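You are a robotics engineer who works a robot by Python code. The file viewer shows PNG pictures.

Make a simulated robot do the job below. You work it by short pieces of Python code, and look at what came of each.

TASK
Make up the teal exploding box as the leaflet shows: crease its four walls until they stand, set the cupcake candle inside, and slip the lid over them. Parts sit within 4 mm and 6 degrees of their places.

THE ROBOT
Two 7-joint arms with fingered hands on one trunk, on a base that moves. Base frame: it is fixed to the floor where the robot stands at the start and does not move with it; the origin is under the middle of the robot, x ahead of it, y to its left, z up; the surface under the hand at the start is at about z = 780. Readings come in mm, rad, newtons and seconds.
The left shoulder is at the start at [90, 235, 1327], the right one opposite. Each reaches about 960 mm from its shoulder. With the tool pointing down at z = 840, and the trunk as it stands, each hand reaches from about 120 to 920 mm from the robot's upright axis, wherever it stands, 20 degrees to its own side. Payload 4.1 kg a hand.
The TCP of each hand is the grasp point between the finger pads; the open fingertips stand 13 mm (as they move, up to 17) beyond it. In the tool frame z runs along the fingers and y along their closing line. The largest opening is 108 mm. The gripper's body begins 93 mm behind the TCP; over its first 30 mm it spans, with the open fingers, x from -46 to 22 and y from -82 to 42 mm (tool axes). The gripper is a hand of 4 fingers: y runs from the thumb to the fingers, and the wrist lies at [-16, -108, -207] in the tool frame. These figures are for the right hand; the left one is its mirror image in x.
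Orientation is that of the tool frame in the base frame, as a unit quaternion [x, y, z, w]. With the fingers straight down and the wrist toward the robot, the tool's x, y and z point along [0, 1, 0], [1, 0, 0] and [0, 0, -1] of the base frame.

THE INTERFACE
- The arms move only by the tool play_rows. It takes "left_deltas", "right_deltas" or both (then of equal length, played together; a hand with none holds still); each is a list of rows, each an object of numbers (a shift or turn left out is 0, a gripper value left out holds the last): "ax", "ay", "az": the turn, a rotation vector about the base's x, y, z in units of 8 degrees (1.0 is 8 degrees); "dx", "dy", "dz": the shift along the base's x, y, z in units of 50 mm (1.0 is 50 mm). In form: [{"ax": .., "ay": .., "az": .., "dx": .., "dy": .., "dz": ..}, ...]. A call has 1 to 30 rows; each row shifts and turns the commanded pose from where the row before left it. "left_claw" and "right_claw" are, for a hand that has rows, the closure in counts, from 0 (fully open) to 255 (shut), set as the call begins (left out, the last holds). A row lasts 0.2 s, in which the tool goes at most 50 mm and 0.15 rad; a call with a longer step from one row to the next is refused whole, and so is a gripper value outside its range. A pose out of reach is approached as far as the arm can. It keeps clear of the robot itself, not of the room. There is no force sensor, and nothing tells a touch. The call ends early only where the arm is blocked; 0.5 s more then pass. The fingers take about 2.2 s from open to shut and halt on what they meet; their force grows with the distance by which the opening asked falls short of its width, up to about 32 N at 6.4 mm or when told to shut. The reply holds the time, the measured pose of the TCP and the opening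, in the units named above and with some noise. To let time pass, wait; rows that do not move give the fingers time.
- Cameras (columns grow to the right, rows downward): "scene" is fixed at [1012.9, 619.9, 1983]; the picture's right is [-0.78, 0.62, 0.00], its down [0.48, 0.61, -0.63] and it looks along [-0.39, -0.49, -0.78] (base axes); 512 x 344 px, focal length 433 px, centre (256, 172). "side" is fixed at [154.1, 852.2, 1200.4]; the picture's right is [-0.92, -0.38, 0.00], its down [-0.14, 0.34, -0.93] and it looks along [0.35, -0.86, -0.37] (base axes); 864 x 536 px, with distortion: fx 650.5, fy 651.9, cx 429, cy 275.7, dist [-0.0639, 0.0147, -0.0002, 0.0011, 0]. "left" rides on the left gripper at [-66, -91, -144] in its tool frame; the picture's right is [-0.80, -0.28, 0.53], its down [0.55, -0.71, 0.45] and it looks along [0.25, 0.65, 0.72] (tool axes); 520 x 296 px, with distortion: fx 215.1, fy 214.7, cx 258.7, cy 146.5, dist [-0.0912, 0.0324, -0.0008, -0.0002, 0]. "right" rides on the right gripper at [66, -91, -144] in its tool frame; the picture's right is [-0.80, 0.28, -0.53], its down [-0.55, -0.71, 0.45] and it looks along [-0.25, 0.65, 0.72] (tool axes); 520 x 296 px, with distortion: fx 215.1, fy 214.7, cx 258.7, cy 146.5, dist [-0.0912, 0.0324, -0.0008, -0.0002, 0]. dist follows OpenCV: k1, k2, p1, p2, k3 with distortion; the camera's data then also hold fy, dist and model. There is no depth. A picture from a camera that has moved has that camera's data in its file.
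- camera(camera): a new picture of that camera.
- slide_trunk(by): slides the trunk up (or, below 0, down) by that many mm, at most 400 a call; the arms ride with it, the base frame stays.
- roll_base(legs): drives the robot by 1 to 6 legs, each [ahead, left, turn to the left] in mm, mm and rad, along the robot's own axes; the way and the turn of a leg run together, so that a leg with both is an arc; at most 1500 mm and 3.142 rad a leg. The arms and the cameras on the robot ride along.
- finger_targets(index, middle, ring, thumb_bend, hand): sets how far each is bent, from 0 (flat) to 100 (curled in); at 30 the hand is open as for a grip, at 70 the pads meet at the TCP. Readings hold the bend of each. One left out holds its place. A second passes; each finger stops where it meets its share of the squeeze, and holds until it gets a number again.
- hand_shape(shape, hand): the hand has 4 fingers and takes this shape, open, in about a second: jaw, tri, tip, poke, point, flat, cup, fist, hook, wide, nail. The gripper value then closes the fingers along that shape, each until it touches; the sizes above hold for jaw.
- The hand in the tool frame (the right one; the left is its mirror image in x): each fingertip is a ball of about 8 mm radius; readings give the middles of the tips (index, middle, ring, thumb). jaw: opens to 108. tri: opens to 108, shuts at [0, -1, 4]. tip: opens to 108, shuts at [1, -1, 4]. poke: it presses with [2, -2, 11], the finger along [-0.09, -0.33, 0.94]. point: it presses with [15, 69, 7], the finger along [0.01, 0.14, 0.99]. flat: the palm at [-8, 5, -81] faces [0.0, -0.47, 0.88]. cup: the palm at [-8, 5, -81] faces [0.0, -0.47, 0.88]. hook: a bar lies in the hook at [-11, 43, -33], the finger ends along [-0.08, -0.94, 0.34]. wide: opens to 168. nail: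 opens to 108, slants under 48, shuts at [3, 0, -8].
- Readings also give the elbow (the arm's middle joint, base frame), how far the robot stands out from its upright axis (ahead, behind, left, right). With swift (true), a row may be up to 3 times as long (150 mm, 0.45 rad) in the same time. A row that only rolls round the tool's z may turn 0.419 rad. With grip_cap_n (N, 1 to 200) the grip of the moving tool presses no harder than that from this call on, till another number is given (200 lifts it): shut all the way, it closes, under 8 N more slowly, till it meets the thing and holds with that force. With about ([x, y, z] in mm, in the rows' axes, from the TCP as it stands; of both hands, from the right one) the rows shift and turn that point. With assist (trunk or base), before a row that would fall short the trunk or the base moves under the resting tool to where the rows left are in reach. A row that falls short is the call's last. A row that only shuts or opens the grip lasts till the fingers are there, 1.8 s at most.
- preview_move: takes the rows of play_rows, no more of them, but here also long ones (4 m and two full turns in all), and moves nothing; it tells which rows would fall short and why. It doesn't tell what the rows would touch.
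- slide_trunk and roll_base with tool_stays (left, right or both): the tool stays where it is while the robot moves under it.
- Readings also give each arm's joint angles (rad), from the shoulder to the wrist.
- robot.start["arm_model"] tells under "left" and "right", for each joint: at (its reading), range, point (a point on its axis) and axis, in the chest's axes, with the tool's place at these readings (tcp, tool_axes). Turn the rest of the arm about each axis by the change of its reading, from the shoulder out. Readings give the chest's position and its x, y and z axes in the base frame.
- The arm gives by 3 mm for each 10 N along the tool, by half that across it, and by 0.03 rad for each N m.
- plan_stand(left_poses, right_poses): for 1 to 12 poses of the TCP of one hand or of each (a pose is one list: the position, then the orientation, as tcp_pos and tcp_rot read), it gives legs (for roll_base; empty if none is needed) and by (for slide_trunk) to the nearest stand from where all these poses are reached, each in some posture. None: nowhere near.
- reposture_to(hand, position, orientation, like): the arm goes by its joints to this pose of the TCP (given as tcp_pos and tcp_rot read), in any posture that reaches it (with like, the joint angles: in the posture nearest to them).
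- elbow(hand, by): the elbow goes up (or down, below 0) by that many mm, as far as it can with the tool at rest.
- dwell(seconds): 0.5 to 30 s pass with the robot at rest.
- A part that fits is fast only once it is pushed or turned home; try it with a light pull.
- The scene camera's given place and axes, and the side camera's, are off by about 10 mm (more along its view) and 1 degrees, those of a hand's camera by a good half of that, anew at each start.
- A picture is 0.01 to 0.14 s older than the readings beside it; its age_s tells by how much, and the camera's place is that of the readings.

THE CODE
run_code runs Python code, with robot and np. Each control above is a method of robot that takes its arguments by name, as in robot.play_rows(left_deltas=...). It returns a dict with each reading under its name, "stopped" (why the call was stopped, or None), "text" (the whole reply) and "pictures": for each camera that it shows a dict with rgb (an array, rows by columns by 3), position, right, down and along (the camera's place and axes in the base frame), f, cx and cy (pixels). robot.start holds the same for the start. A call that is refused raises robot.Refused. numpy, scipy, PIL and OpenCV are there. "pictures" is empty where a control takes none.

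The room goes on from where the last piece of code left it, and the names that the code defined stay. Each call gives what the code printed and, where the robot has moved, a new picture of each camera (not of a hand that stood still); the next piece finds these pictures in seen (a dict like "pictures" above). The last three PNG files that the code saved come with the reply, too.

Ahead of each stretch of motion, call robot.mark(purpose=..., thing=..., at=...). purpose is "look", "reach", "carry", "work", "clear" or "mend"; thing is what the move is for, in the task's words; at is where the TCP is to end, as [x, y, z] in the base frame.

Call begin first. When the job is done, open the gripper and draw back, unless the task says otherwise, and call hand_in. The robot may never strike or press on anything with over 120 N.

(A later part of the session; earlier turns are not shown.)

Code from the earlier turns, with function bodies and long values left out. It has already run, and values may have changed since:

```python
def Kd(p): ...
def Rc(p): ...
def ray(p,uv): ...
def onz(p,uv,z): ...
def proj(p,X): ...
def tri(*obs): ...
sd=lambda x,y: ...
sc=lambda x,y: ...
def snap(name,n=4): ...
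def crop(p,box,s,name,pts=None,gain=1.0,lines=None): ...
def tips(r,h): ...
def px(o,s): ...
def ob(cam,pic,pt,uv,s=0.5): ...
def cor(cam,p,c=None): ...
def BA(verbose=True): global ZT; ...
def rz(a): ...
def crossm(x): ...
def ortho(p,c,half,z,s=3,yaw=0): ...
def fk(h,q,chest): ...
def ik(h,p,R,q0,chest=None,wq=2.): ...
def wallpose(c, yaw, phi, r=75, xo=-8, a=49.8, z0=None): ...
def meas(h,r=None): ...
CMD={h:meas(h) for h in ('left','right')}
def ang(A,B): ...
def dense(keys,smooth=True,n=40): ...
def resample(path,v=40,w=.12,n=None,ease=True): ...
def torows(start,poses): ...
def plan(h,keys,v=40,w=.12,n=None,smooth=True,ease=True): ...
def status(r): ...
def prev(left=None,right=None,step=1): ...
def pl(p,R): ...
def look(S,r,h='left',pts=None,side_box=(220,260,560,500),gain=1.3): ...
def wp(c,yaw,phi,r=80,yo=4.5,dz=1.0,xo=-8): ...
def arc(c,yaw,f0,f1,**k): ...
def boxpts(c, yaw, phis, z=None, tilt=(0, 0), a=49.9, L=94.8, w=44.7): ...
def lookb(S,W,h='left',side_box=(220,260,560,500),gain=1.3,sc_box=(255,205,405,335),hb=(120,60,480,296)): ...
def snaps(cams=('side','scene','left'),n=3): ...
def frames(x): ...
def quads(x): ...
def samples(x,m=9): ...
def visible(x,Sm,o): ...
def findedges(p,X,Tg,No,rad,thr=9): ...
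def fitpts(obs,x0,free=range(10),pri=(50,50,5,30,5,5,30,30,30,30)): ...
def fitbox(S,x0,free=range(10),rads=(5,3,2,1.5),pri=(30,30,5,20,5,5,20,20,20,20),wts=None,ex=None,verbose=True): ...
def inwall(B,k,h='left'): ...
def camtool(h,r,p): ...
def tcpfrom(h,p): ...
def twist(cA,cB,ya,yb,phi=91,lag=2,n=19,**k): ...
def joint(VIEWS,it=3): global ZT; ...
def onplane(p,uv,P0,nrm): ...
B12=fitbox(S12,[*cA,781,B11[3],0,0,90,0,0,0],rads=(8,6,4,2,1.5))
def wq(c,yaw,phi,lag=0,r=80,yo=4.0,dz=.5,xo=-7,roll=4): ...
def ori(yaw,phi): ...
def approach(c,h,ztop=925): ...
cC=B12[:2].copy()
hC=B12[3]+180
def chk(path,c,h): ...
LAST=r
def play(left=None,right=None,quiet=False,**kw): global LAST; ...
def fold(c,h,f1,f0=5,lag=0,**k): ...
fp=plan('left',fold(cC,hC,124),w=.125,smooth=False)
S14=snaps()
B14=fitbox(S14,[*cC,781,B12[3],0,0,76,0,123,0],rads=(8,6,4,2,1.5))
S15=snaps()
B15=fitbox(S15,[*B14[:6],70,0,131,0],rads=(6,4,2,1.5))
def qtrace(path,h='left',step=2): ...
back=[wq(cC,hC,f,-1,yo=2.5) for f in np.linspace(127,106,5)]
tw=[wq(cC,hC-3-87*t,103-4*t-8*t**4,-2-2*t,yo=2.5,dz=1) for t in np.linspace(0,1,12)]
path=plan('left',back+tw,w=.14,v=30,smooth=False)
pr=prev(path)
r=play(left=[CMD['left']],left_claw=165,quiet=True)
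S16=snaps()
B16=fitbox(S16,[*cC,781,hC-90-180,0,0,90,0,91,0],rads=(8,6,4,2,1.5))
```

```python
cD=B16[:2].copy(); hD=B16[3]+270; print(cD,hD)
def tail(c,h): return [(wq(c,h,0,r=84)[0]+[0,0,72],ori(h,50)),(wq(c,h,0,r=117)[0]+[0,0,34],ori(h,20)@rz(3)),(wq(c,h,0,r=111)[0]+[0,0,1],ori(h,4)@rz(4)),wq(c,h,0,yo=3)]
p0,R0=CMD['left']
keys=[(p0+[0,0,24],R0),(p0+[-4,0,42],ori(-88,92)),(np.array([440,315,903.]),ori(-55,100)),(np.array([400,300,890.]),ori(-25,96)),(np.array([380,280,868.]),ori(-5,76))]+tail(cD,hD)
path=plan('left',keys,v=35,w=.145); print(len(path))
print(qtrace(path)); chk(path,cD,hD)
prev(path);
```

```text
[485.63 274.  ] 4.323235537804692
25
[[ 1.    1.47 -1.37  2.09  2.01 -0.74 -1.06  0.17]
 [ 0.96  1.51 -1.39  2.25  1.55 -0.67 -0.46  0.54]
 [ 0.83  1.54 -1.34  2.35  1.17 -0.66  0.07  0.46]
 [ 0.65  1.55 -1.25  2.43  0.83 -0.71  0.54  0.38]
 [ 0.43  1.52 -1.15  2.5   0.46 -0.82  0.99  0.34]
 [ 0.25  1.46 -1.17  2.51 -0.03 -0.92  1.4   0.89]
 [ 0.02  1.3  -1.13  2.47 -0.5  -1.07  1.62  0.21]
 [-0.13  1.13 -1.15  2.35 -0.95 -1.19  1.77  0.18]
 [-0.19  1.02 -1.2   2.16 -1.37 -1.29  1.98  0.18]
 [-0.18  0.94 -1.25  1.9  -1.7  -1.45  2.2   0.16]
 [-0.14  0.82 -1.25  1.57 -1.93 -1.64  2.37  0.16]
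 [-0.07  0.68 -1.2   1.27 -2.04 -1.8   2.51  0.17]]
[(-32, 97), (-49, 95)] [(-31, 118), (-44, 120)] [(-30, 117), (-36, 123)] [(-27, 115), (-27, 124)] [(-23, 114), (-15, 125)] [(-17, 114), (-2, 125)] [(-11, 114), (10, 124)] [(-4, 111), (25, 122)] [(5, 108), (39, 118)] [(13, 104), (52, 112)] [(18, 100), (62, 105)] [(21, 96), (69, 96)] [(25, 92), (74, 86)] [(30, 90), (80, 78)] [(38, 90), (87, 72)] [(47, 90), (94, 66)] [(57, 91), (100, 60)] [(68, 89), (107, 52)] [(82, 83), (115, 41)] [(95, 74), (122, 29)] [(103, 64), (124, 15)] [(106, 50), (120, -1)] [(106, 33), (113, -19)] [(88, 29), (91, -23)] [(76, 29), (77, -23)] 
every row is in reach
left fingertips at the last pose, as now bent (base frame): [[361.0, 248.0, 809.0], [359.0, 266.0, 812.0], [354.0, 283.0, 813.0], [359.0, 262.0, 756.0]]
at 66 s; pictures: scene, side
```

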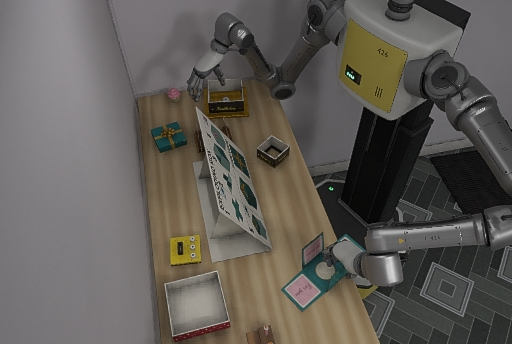

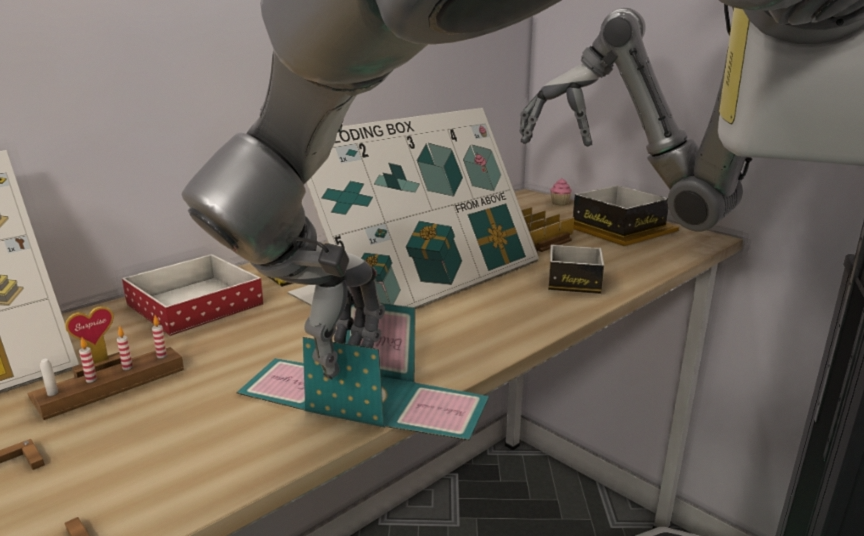

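```python
robot.mark(purpose='reach',thing='third wall of the exploding box',at=list(map(float,path[-1][0])))
r=play(left=path)
S17=snaps(('side','scene'),2); B17=fitbox(S17,B16); inwall(B17,3)
assert np.linalg.norm(B17[:2]-B16[:2])<2.5 and abs(B17[3]-B16[3])<1.5
fp=plan('left',fold(cD,hD,125,yo=3),w=.125,smooth=False); pr=prev(fp)
assert 'every row' in pr['text']
robot.mark(purpose='work',thing='crease the third wall',at=list(map(float,fp[-1][0])))
r=play(left=[CMD['left']],left_claw=255,grip_cap_n=25,quiet=True); print(r['left_opening'],r['left_fingertips'])
assert r['left_opening']<3
r=play(left=fp)
S18=snaps()
B18=fitbox(S18,[*cD,781,B16[3],0,0,80,0,91,126],rads=(8,6,4,2,1.5)); inwall(B18,3); lookb(S18,quads(B18))
```

```text
t=71.4 stopped=None
 left [357.  257.5 783.4] err [ 0.57  0.29 -0.76] rot err [-0.1  -0.04  0.03] open 39.3 q [-0.04, 0.674, -1.203, 1.241, -2.03, -1.822, 2.525] elbow [64.4, 454.0, 938.7]
 right [ 417.5 -433.7  977.4] err [-1.1  1.   1.2] rot err [-0.08  0.08  0.  ] open 107.5 q [0.073, 0.351, 0.463, 2.512, 0.574, -2.012, 0.047] elbow [125.2, -380.8, 904.4] 
 chest [1.6, -0.0, 1254.1]
fit [ 485.16  273.79  780.19 -266.      0.15    0.2    80.13    1.66   91.4     1.56] 
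  sd [0.12 0.18 0.18 0.09 0.15 0.14 0.36 0.34 0.27 0.28] {'side': (149, 0.15), 'scene': (93, 0.14)}
TCP in wall: r 78.9 x -7.3 n 0.7 lag -1.7 yawlag 4.1
every row is in reach
left fingertips at the last pose, as now bent (base frame): [[503.0, 259.0, 827.0], [504.0, 276.0, 826.0], [506.0, 295.0, 828.0], [459.0, 269.0, 858.0]]
0.0 [[-8.3, 3.4, 5.5], [10.3, 3.2, 3.2], [28.3, 2.2, 1.1], [-1.0, -10.4, 2.4]]
t=77.8 stopped=None
 left [483.6 266.8 844.2] err [-0.81 -0.09 -0.77] rot err [-0.01  0.09  0.02] open 0.0 q [0.712, 1.098, -1.075, 2.1, 1.11, -1.374, 1.134] elbow [283.3, 541.6, 1136.6]
 right [ 417.5 -433.5  977.5] err [-1.1  1.2  1.3] rot err [-0.08  0.08  0.  ] open 107.5 q [0.072, 0.351, 0.464, 2.515, 0.576, -2.014, 0.047] elbow [128.0, -386.1, 900.3] 
 chest [3.8, 0.1, 1253.3]
fit [ 485.32  272.64  779.59 -266.71   -0.06    0.55   79.93    1.15   90.94  124.74] 
  sd [0.1  0.16 0.13 0.08 0.12 0.15 0.2  0.28 0.2  0.2 ] {'side': (97, 0.14), 'scene': (63, 0.21), 'left': (78, 0.27)}
TCP in wall: r 80.5 x -6.4 n 2.7 lag 0.4 yawlag 2.8
at 78 s; pictures: scene, left, side, a.png, b.png, c.png
```

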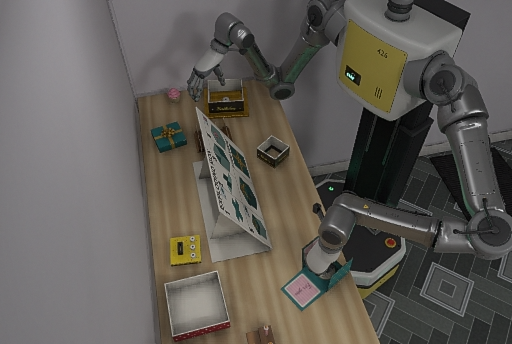

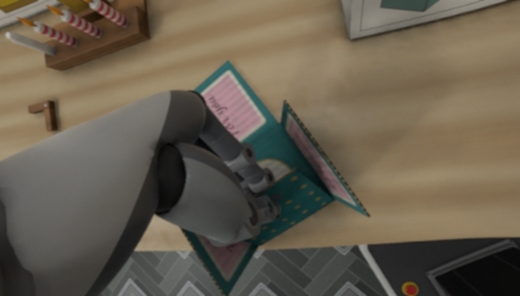

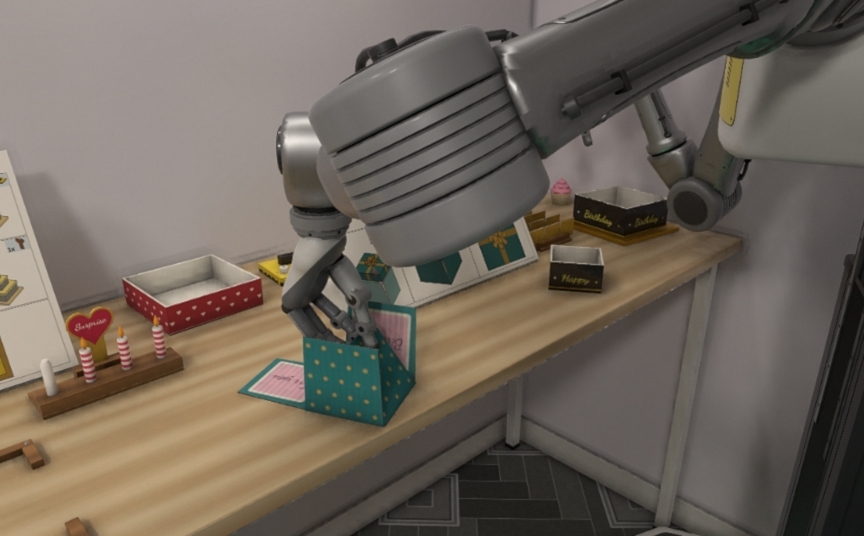

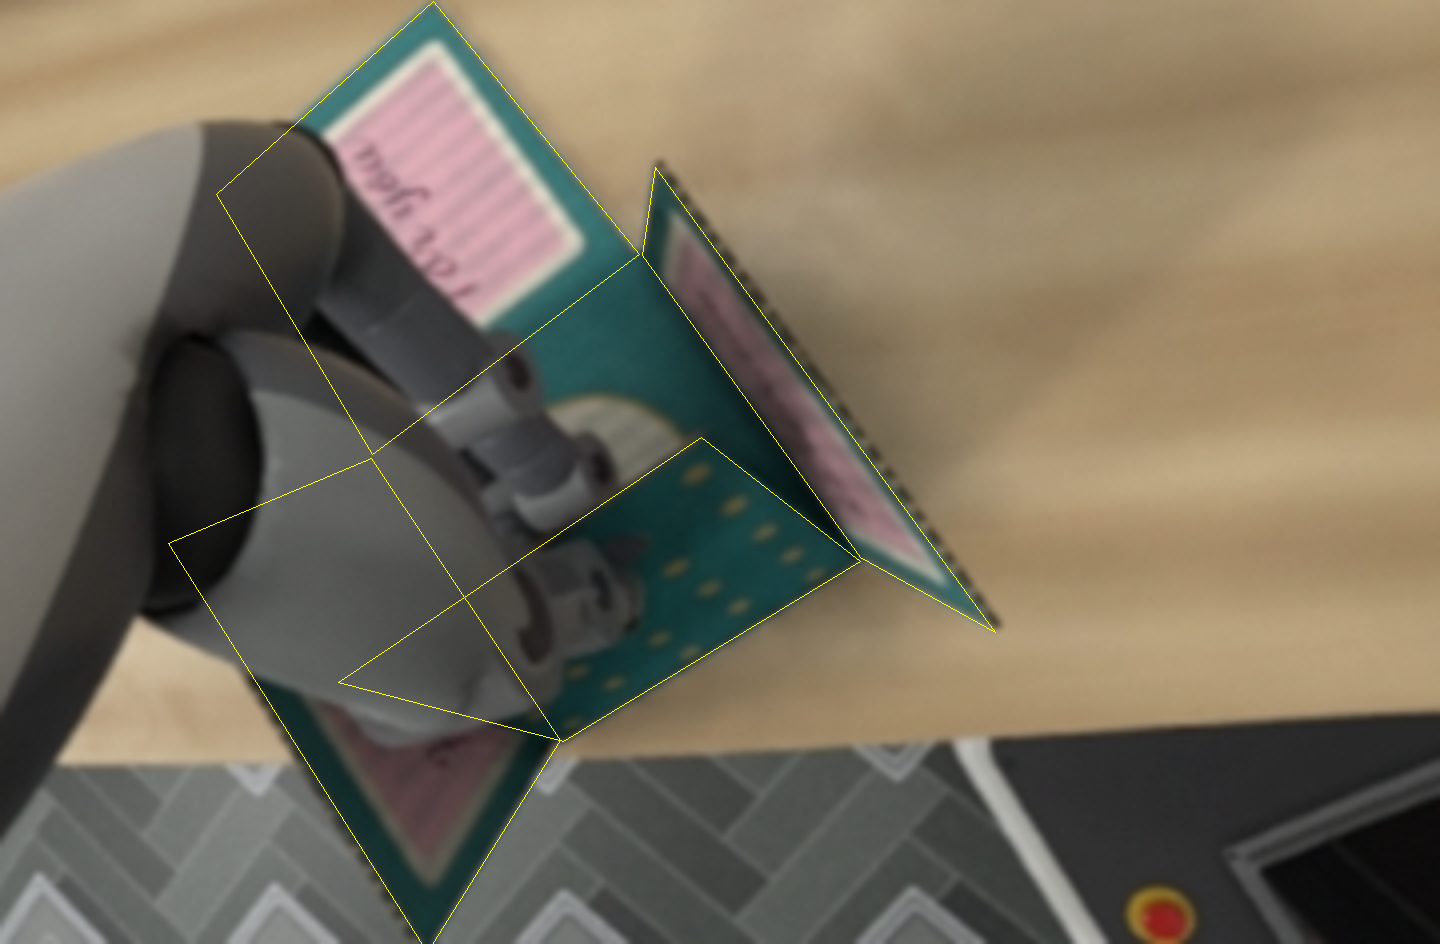

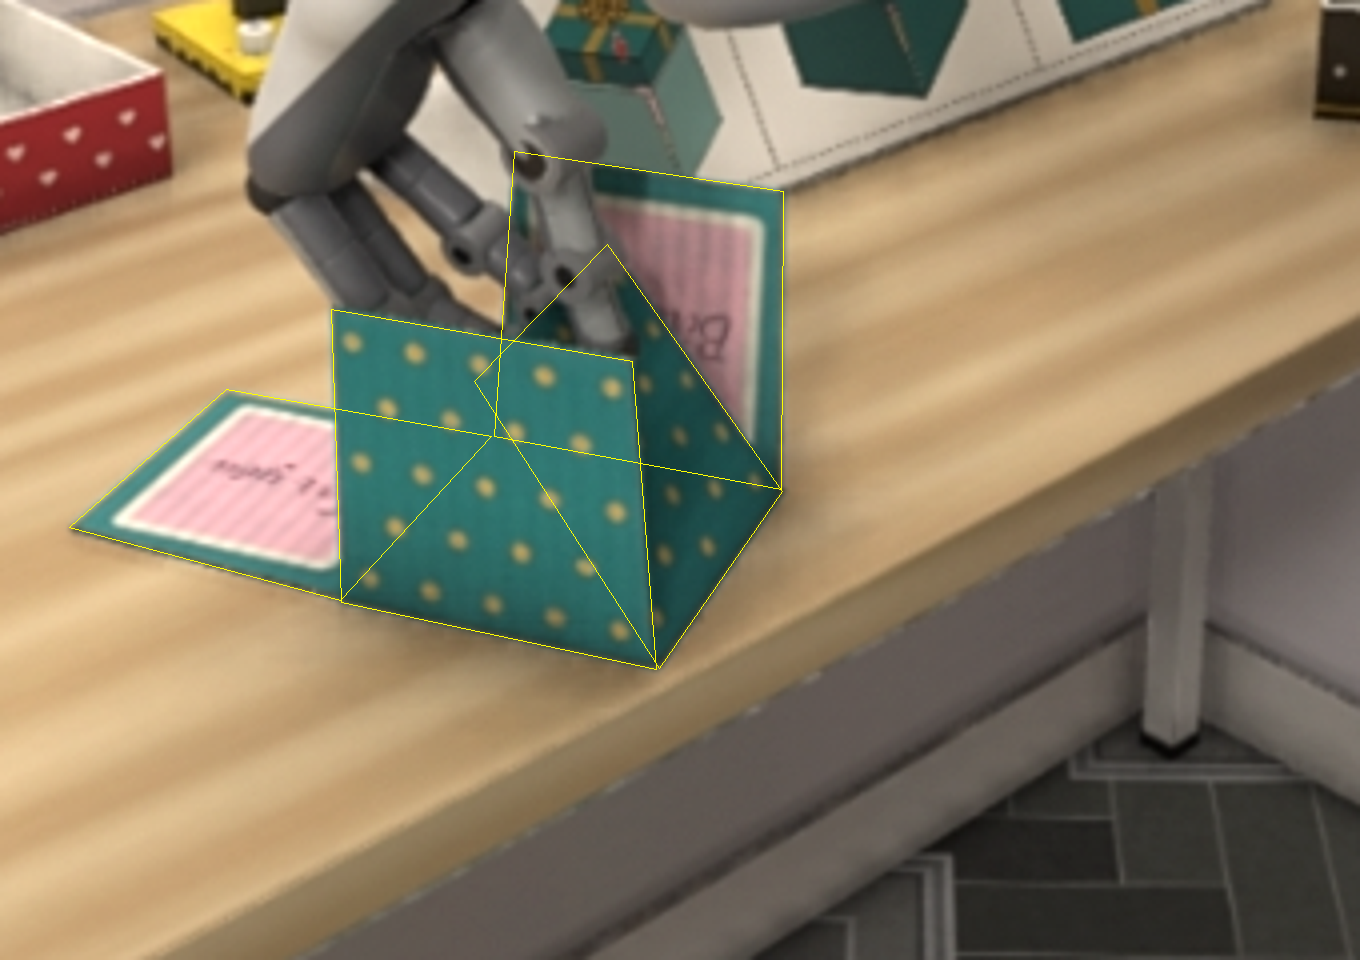

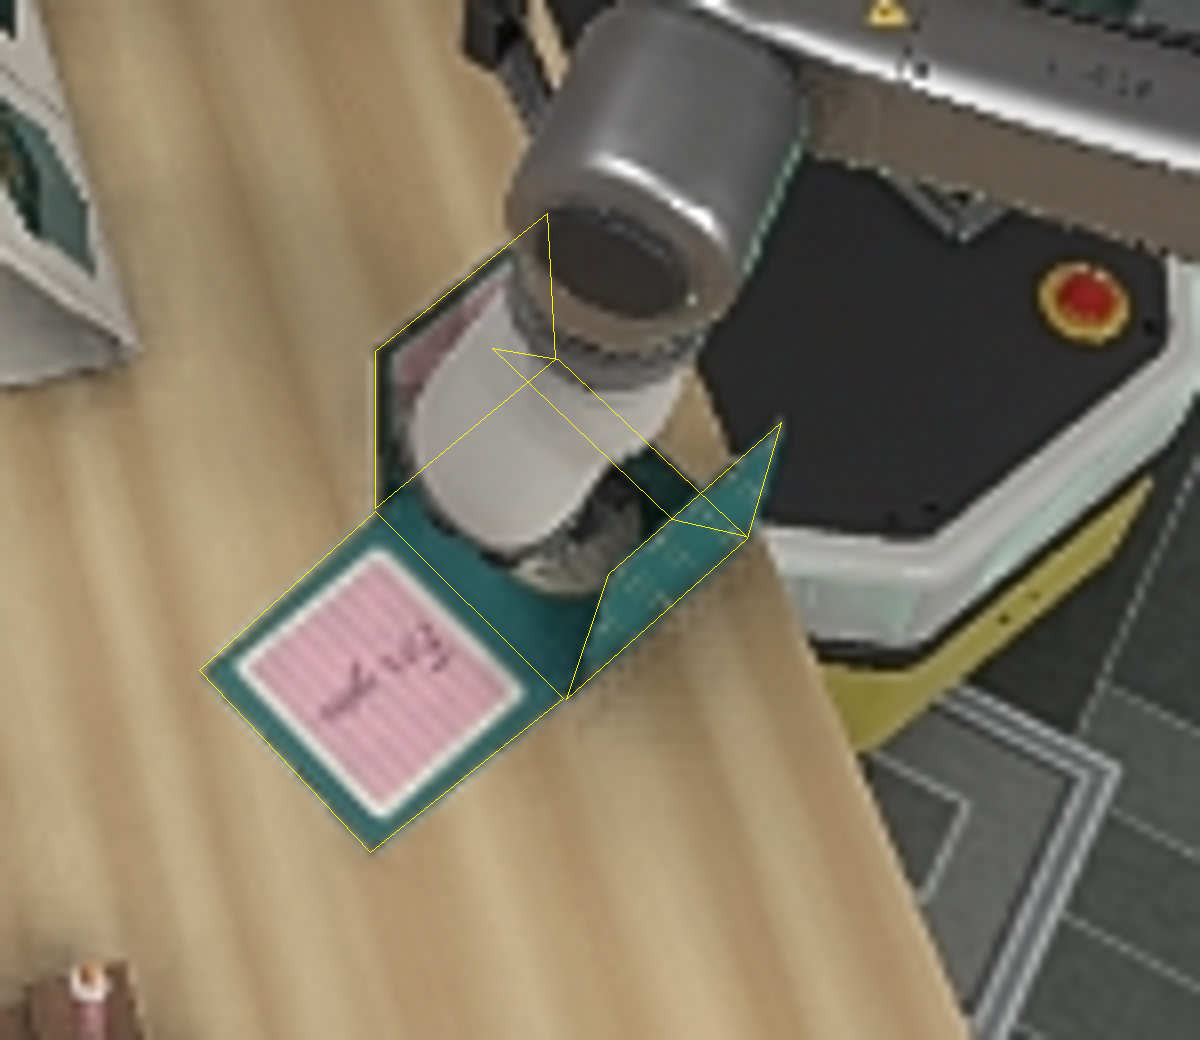

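```python
def wc(c,yaw,phi,hand,rc=77.0,dz=0.5,xo=-7,roll=4,ct=(0,-3,3.3)):
    p,_=wallpose(c,yaw,phi,r=rc,xo=xo,a=50.1); R=ori(yaw,hand)@rz(roll)
    return p+[0,0,dz]-R@np.array(ct),R
print(wc(cD,hD,125,125)[0]-CMD['left'][0])
keys=[wc(cD,hD,125+4*t,125-13*t) for t in np.linspace(.2,1,5)]
r=play(left=plan('left',keys,w=.05,v=5,smooth=False),left_claw=255,grip_cap_n=12); print(r['left_fingertips'])
S19=snaps()
B19=fitbox(S19,[*B18[:9],129],rads=(6,4,2,1.5)); inwall(B19,3); lookb(S19,quads(B19))
```

```text
[ 0.18 -0.2   0.25]
t=79.6 stopped=None
 left [488.5 266.6 842.7] err [-0.04 -0.39 -0.24] rot err [ 0.21  0.31 -0.04] open 0.0 q [0.63, 1.138, -1.093, 2.215, 0.806, -1.297, 1.251] elbow [261.0, 556.3, 1131.1]
 right [ 417.5 -433.7  977.4] err [-1.1  1.   1.2] rot err [-0.08  0.08  0.  ] open 107.5 q [0.073, 0.351, 0.464, 2.515, 0.576, -2.014, 0.047] elbow [129.2, -385.8, 903.3] 
 chest [2.3, -0.9, 1253.1]
[[-8.0, 2.0, 4.1], [9.8, 2.3, 3.7], [27.7, 0.9, 0.1], [0.0, -11.9, 3.2]]
fit [ 487.53  273.88  780.03 -265.82   -0.02    0.21   80.1     1.07   91.15  124.79] 
  sd [0.09 0.14 0.12 0.07 0.12 0.15 0.26 0.27 0.17 0.27] {'side': (95, 0.15), 'scene': (68, 0.14), 'left': (77, 0.3)}
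TCP in wall: r 80.3 x -7.6 n 5.8 lag -12.5 yawlag 3.6
at 80 s; pictures: scene, left, side, a.png, b.png, c.png
```

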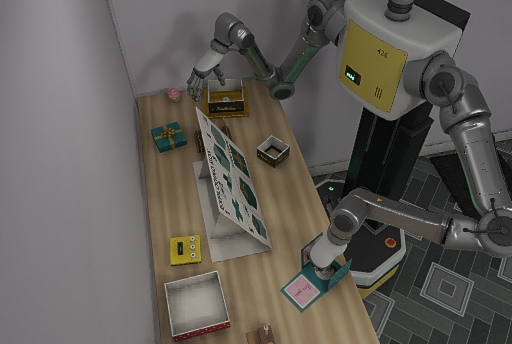

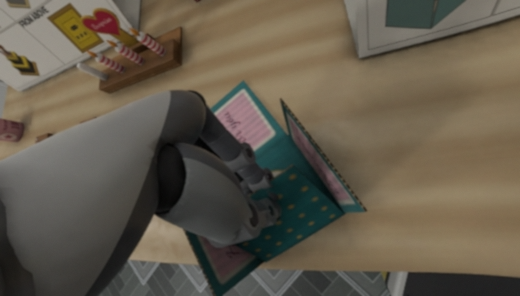

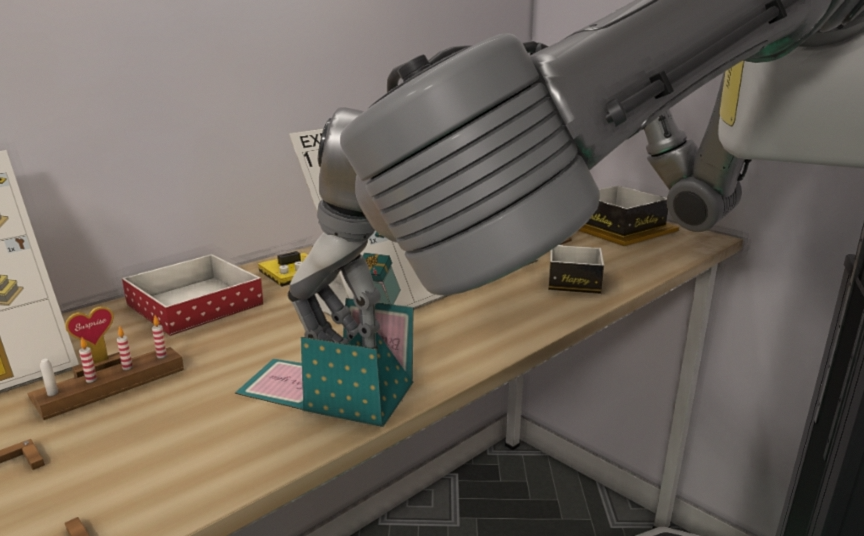

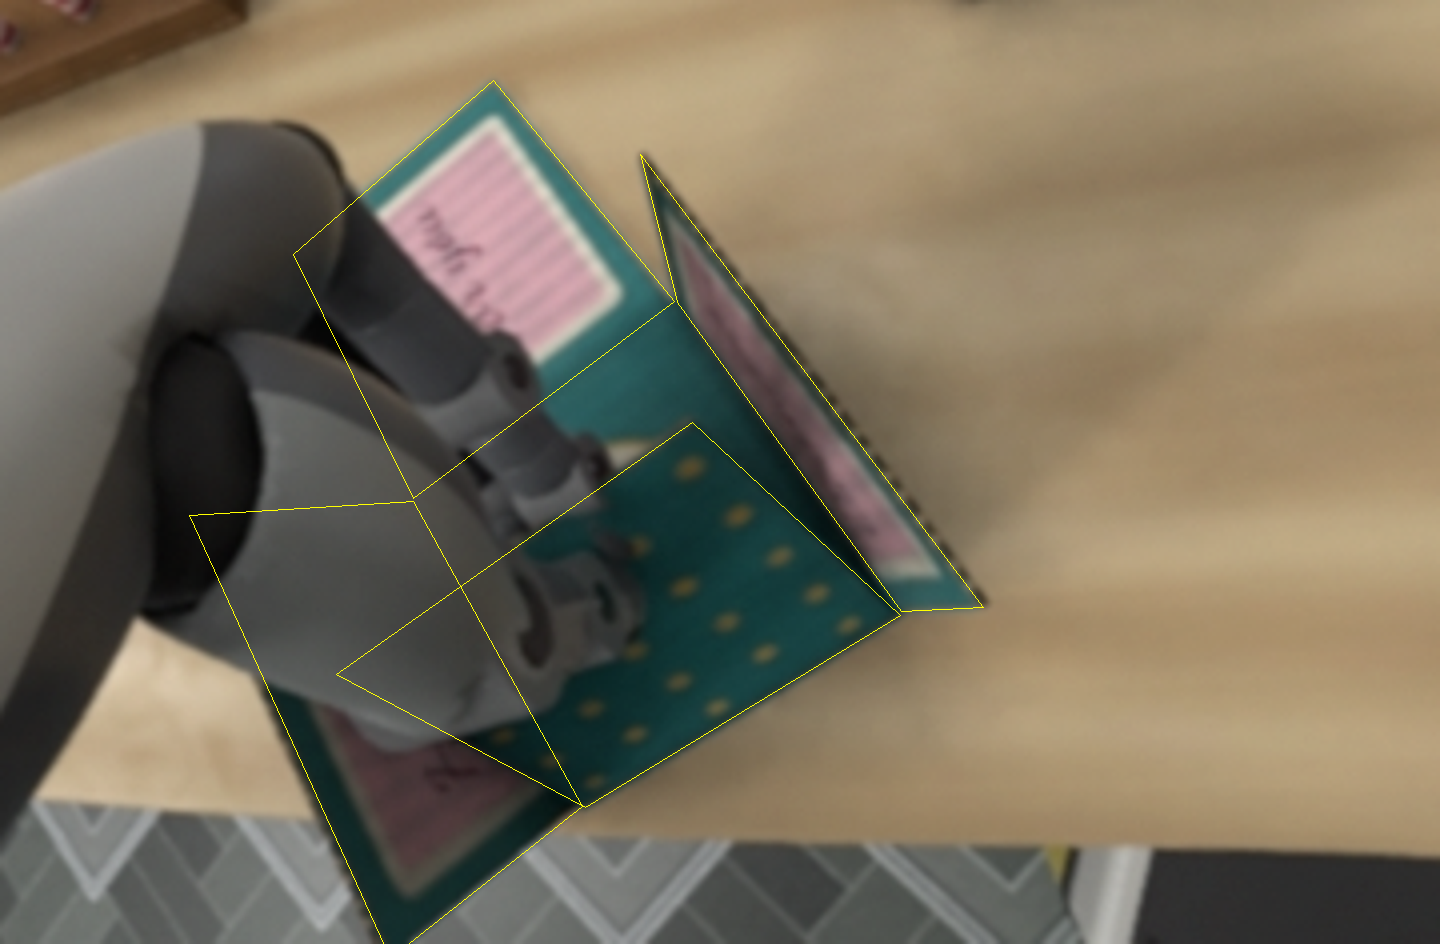

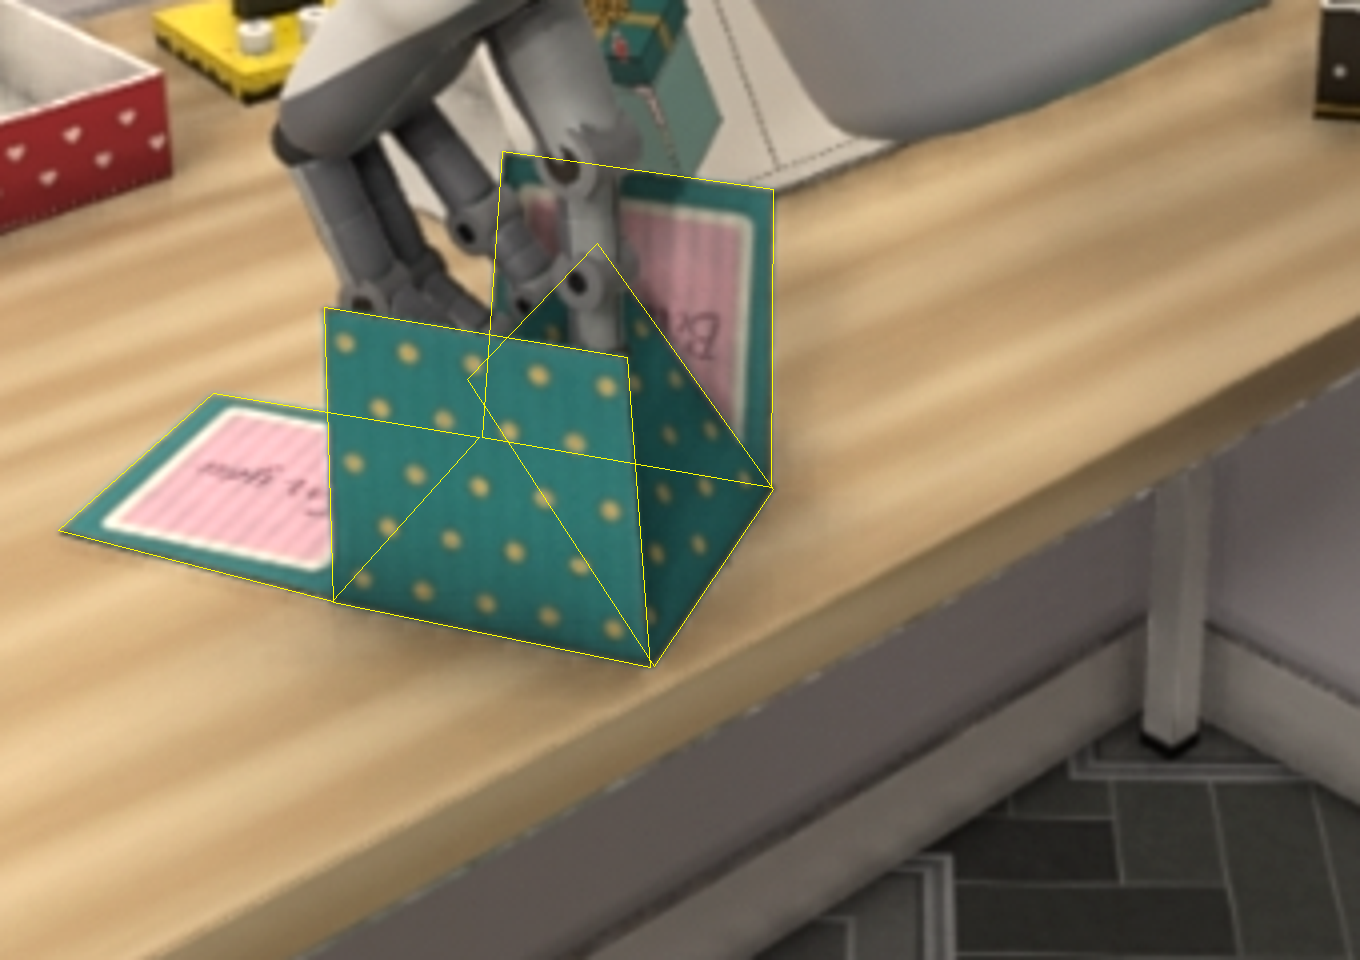

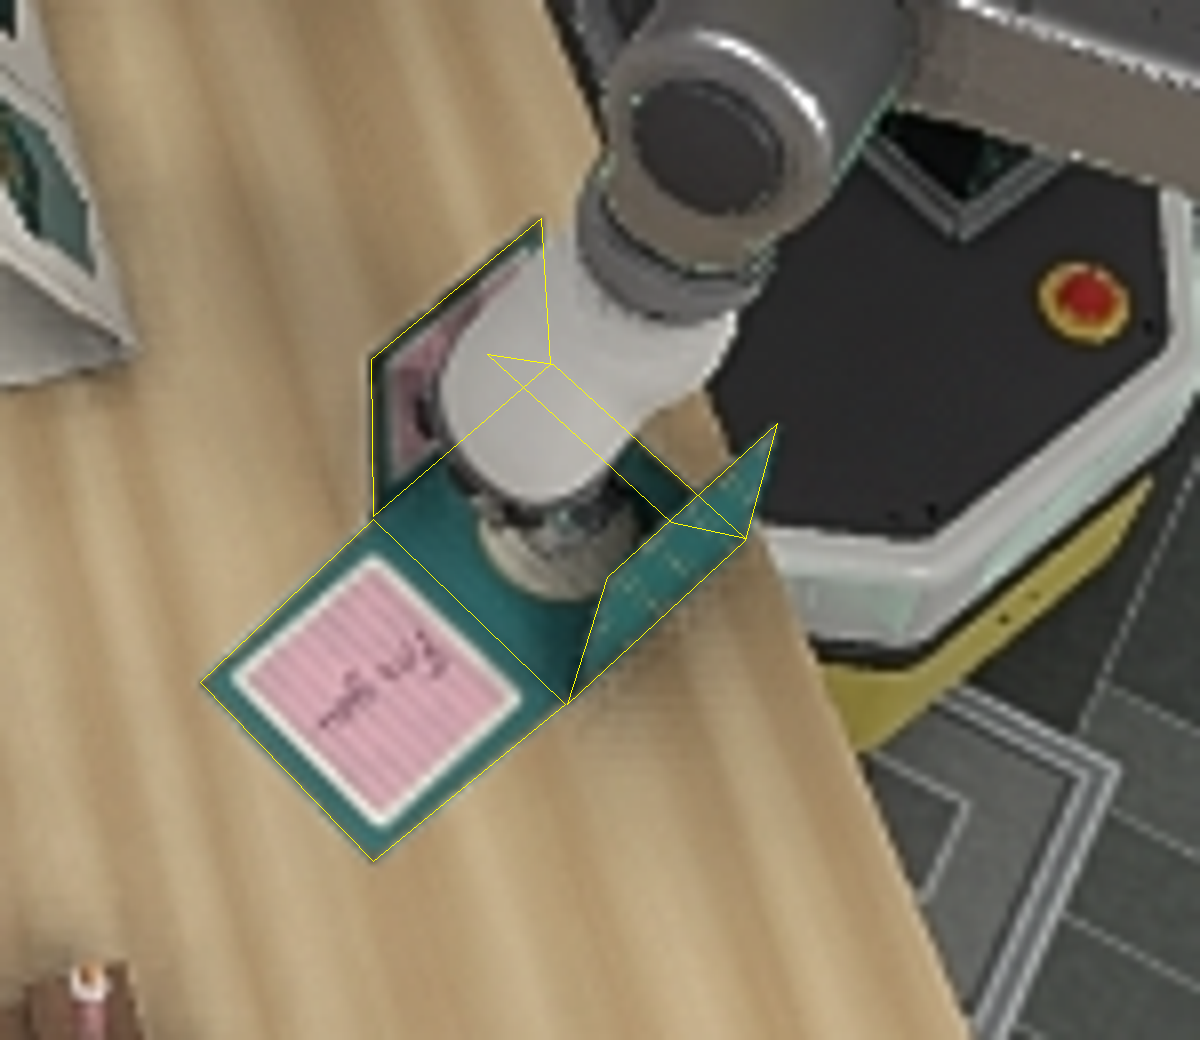

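```python
p,R=CMD['left']; nD=rz(hD)[:,0]
r=play(left=plan('left',[(p+5*nD+[0,0,-6.0],R)],n=3)); print(r['left_fingertips'])
S20=snaps()
B20=fitbox(S20,[*B19[:9],130],rads=(6,4,2,1.5)); inwall(B20,3); lookb(S20,quads(B20))
```

```text
t=80.7 stopped=None
 left [495.  266.8 839.1] err [ 1.48 -0.56  2.16] rot err [0.15 0.74 0.13] open 0.0 q [0.635, 1.126, -1.094, 2.185, 0.815, -1.29, 1.237] elbow [265.9, 553.7, 1128.8]
 right [ 415.9 -435.1  977. ] err [-2.7 -0.4  0.8] rot err [-0.08  0.08  0.  ] open 107.5 q [0.073, 0.351, 0.464, 2.515, 0.576, -2.014, 0.047] elbow [129.2, -385.8, 903.3] 
 chest [2.2, -1.4, 1253.1]
[[-10.7, 1.0, 3.8], [9.7, 0.4, 3.3], [27.0, -0.1, -0.7], [-0.1, -14.2, 3.2]]
fit [ 487.87  274.45  780.03 -265.94   -0.2     0.21   79.72    0.77   91.39  128.86] 
  sd [0.08 0.13 0.12 0.06 0.1  0.15 0.22 0.24 0.16 0.31] {'side': (97, 0.12), 'scene': (68, 0.15), 'left': (75, 0.17)}
TCP in wall: r 81.6 x -8.3 n 7.3 lag -15.9 yawlag 3.3
at 81 s; pictures: scene, left, side, a.png, b.png, c.png
```

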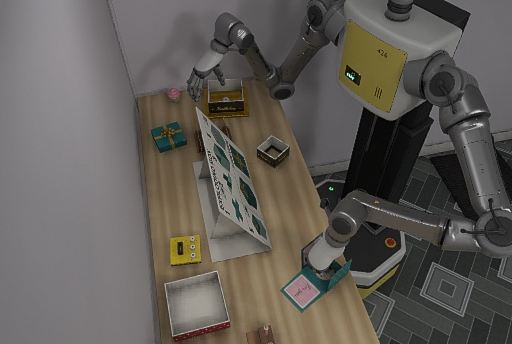

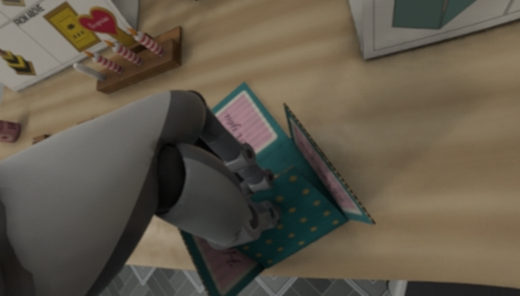

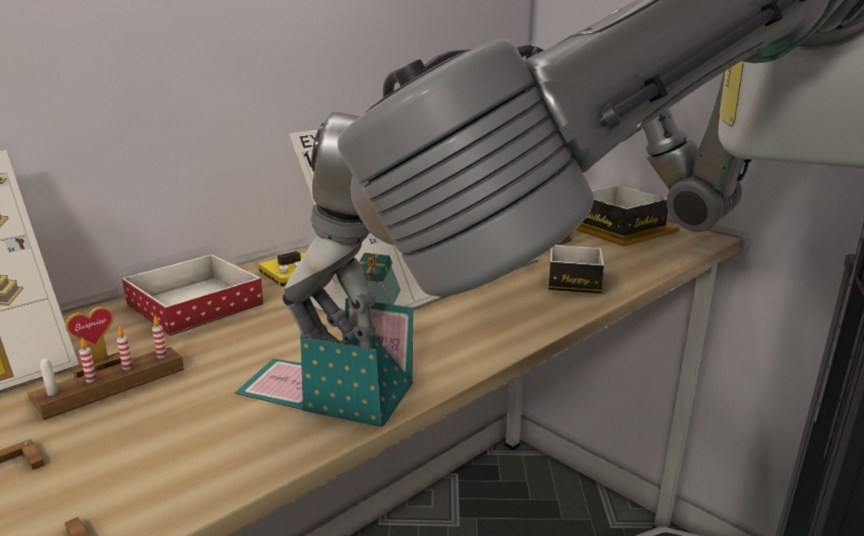

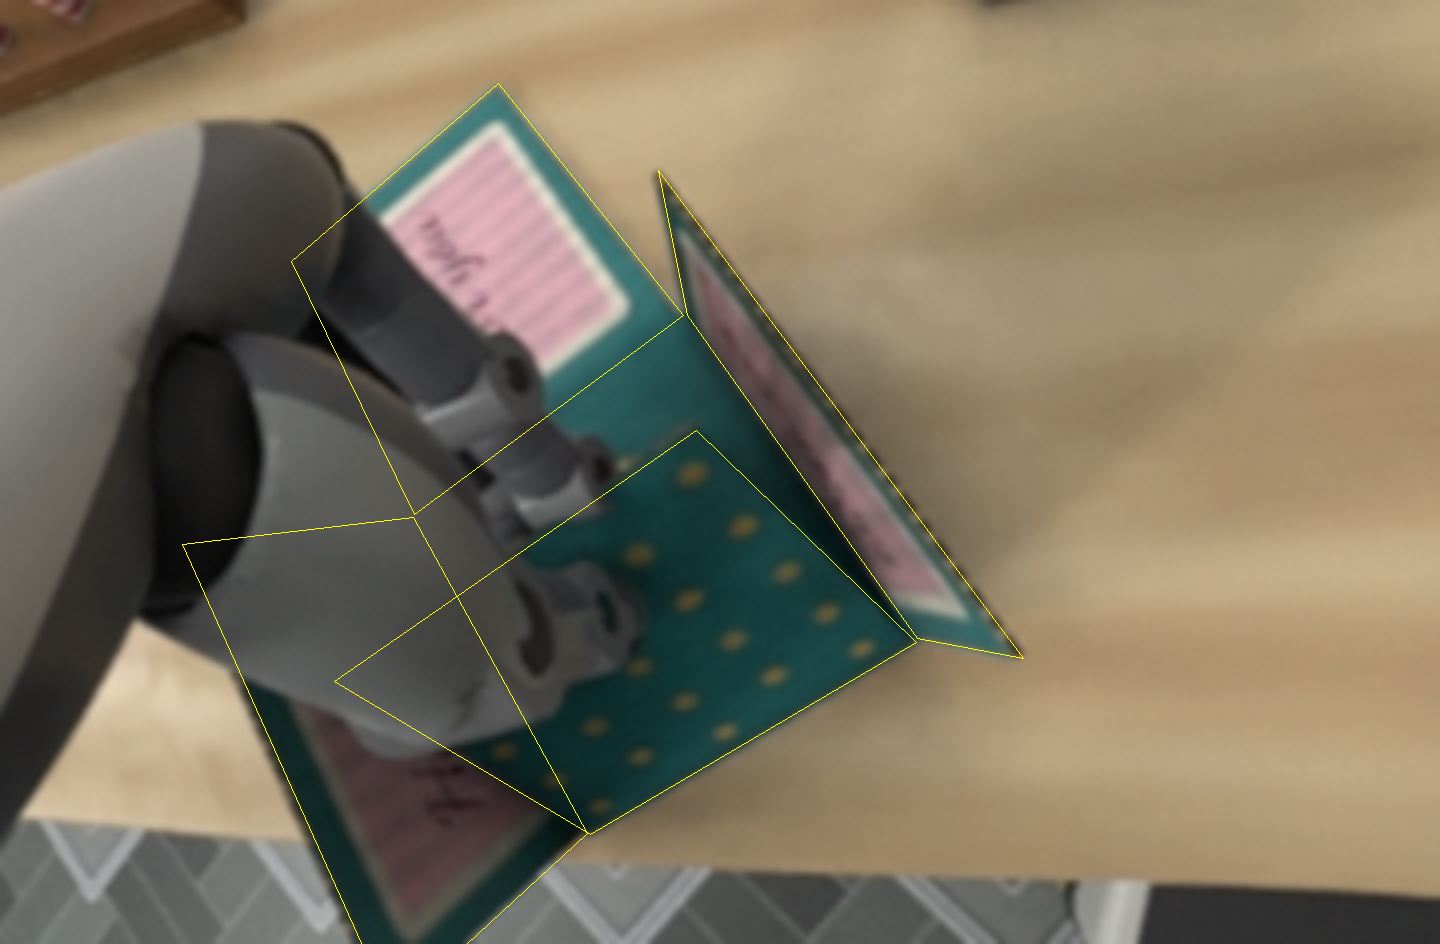

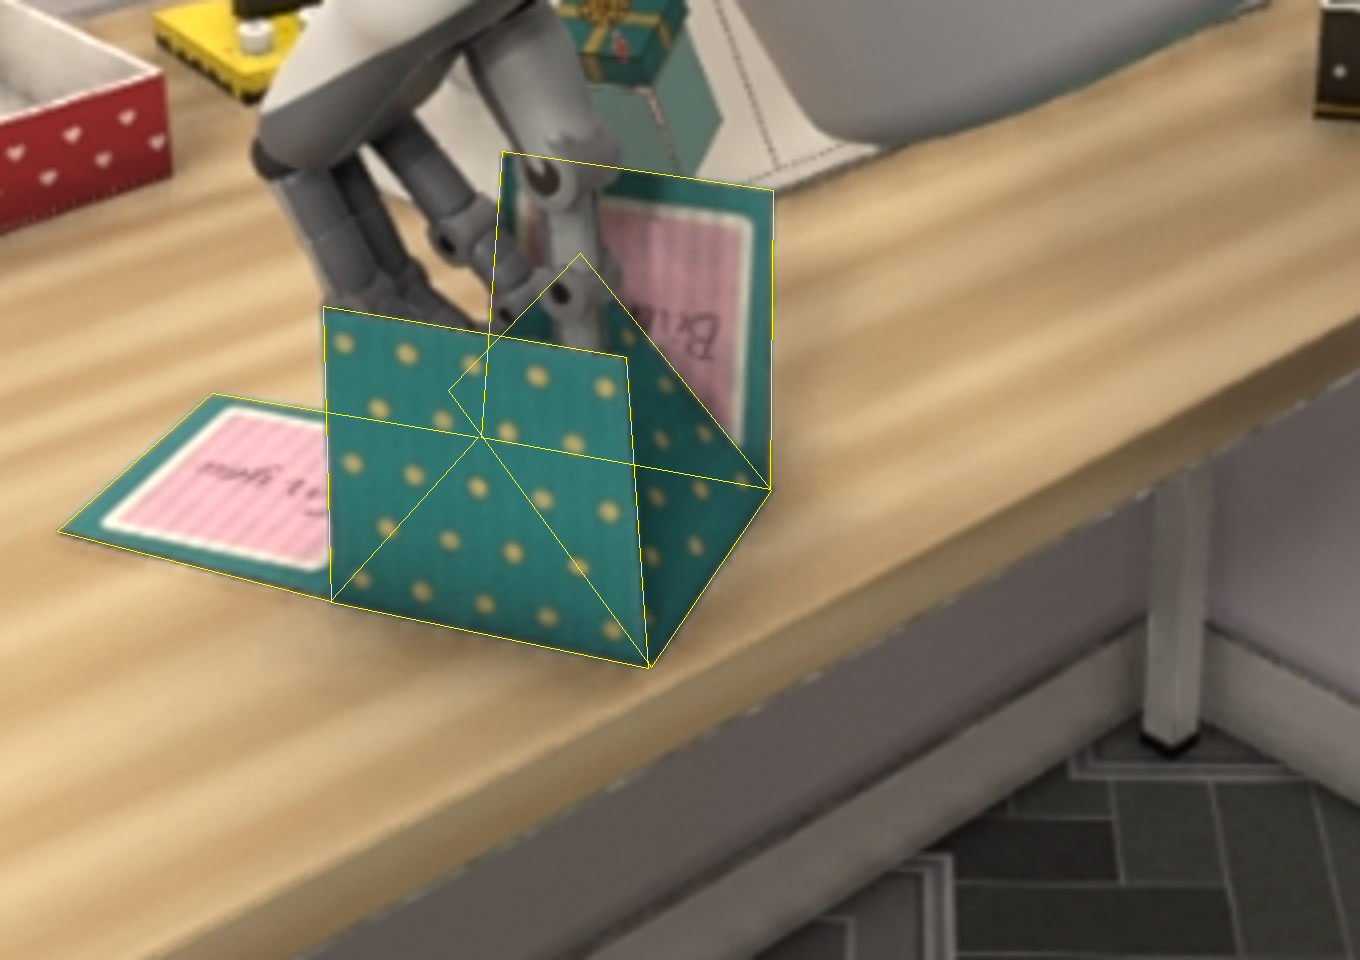

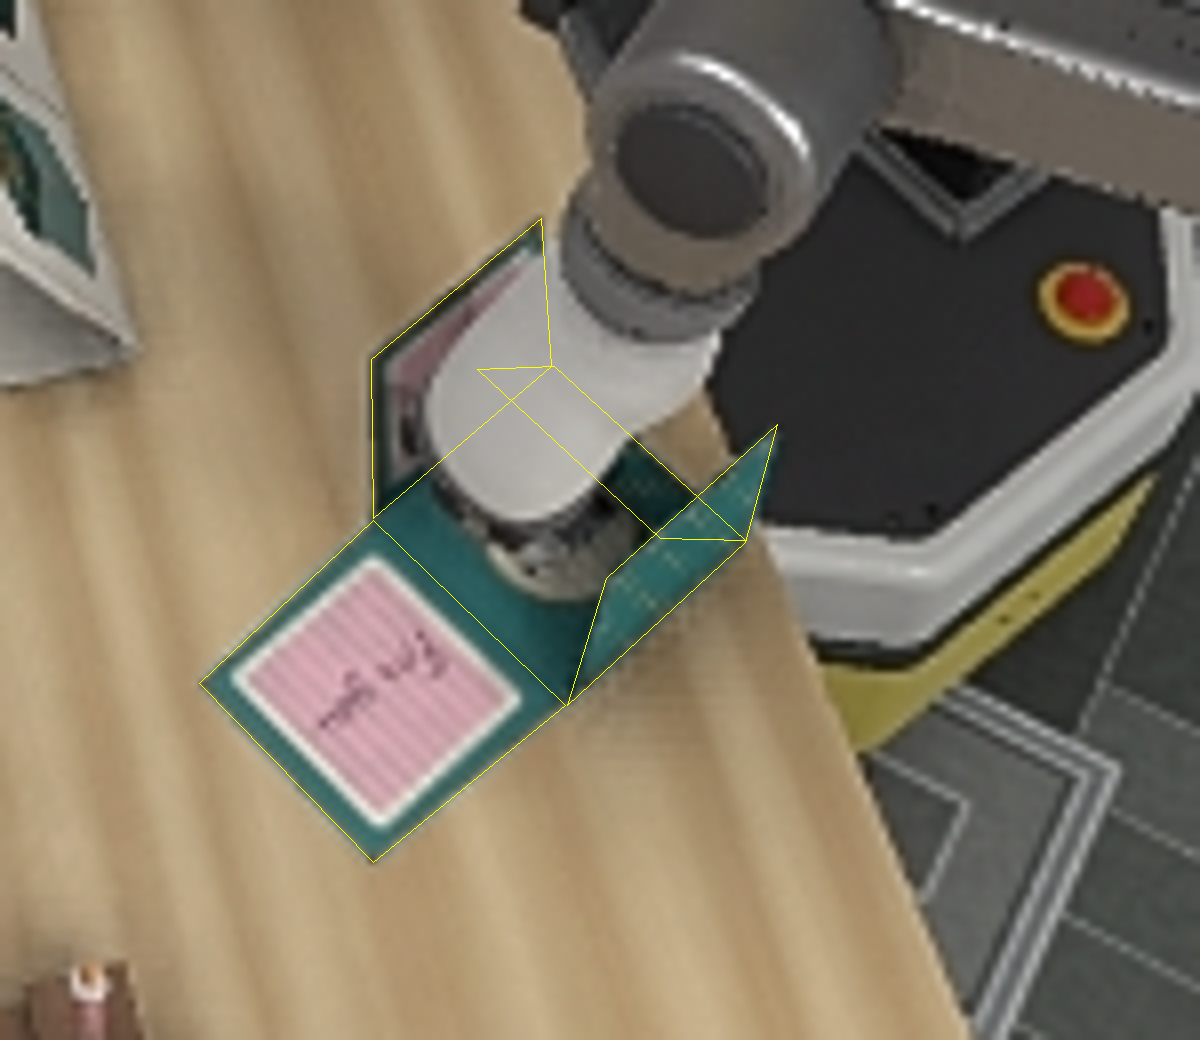

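```python
p,R=CMD['left']
r=play(left=plan('left',[(p+1.5*nD+[0,0,-0.3],ori(hD,118)@rz(4))],n=3)); print(r['left_fingertips'])
S21=snaps()
B21=fitbox(S21,[*B20[:9],131],rads=(6,4,2,1.5)); inwall(B21,3)
```

```text
t=81.8 stopped=None
 left [495.7 268.  836.9] err [0.68 0.52 0.26] rot err [-0.09  0.06  0.03] open 0.0 q [0.675, 1.108, -1.091, 2.131, 0.951, -1.311, 1.182] elbow [273.1, 545.5, 1131.0]
 right [ 416.2 -434.6  977.2] err [-2.4  0.1  1. ] rot err [-0.08  0.08  0.  ] open 107.5 q [0.073, 0.351, 0.464, 2.515, 0.576, -2.014, 0.047] elbow [129.2, -385.8, 903.3] 
 chest [2.8, -0.9, 1253.1]
[[-8.5, 2.3, 4.5], [10.5, 2.5, 3.1], [26.3, 1.8, 0.3], [-1.0, -10.3, 2.8]]
fit [ 487.09  274.63  780.41 -266.07   -0.21    0.24   80.03    0.49   91.24  132.87] 
  sd [0.09 0.11 0.11 0.05 0.11 0.13 0.19 0.27 0.14 0.21] {'side': (96, 0.18), 'scene': (65, 0.12), 'left': (79, 0.19)}
TCP in wall: r 81.1 x -7.4 n 4.4 lag -14.6 yawlag 3.5
at 82 s; pictures: scene, left, side
```

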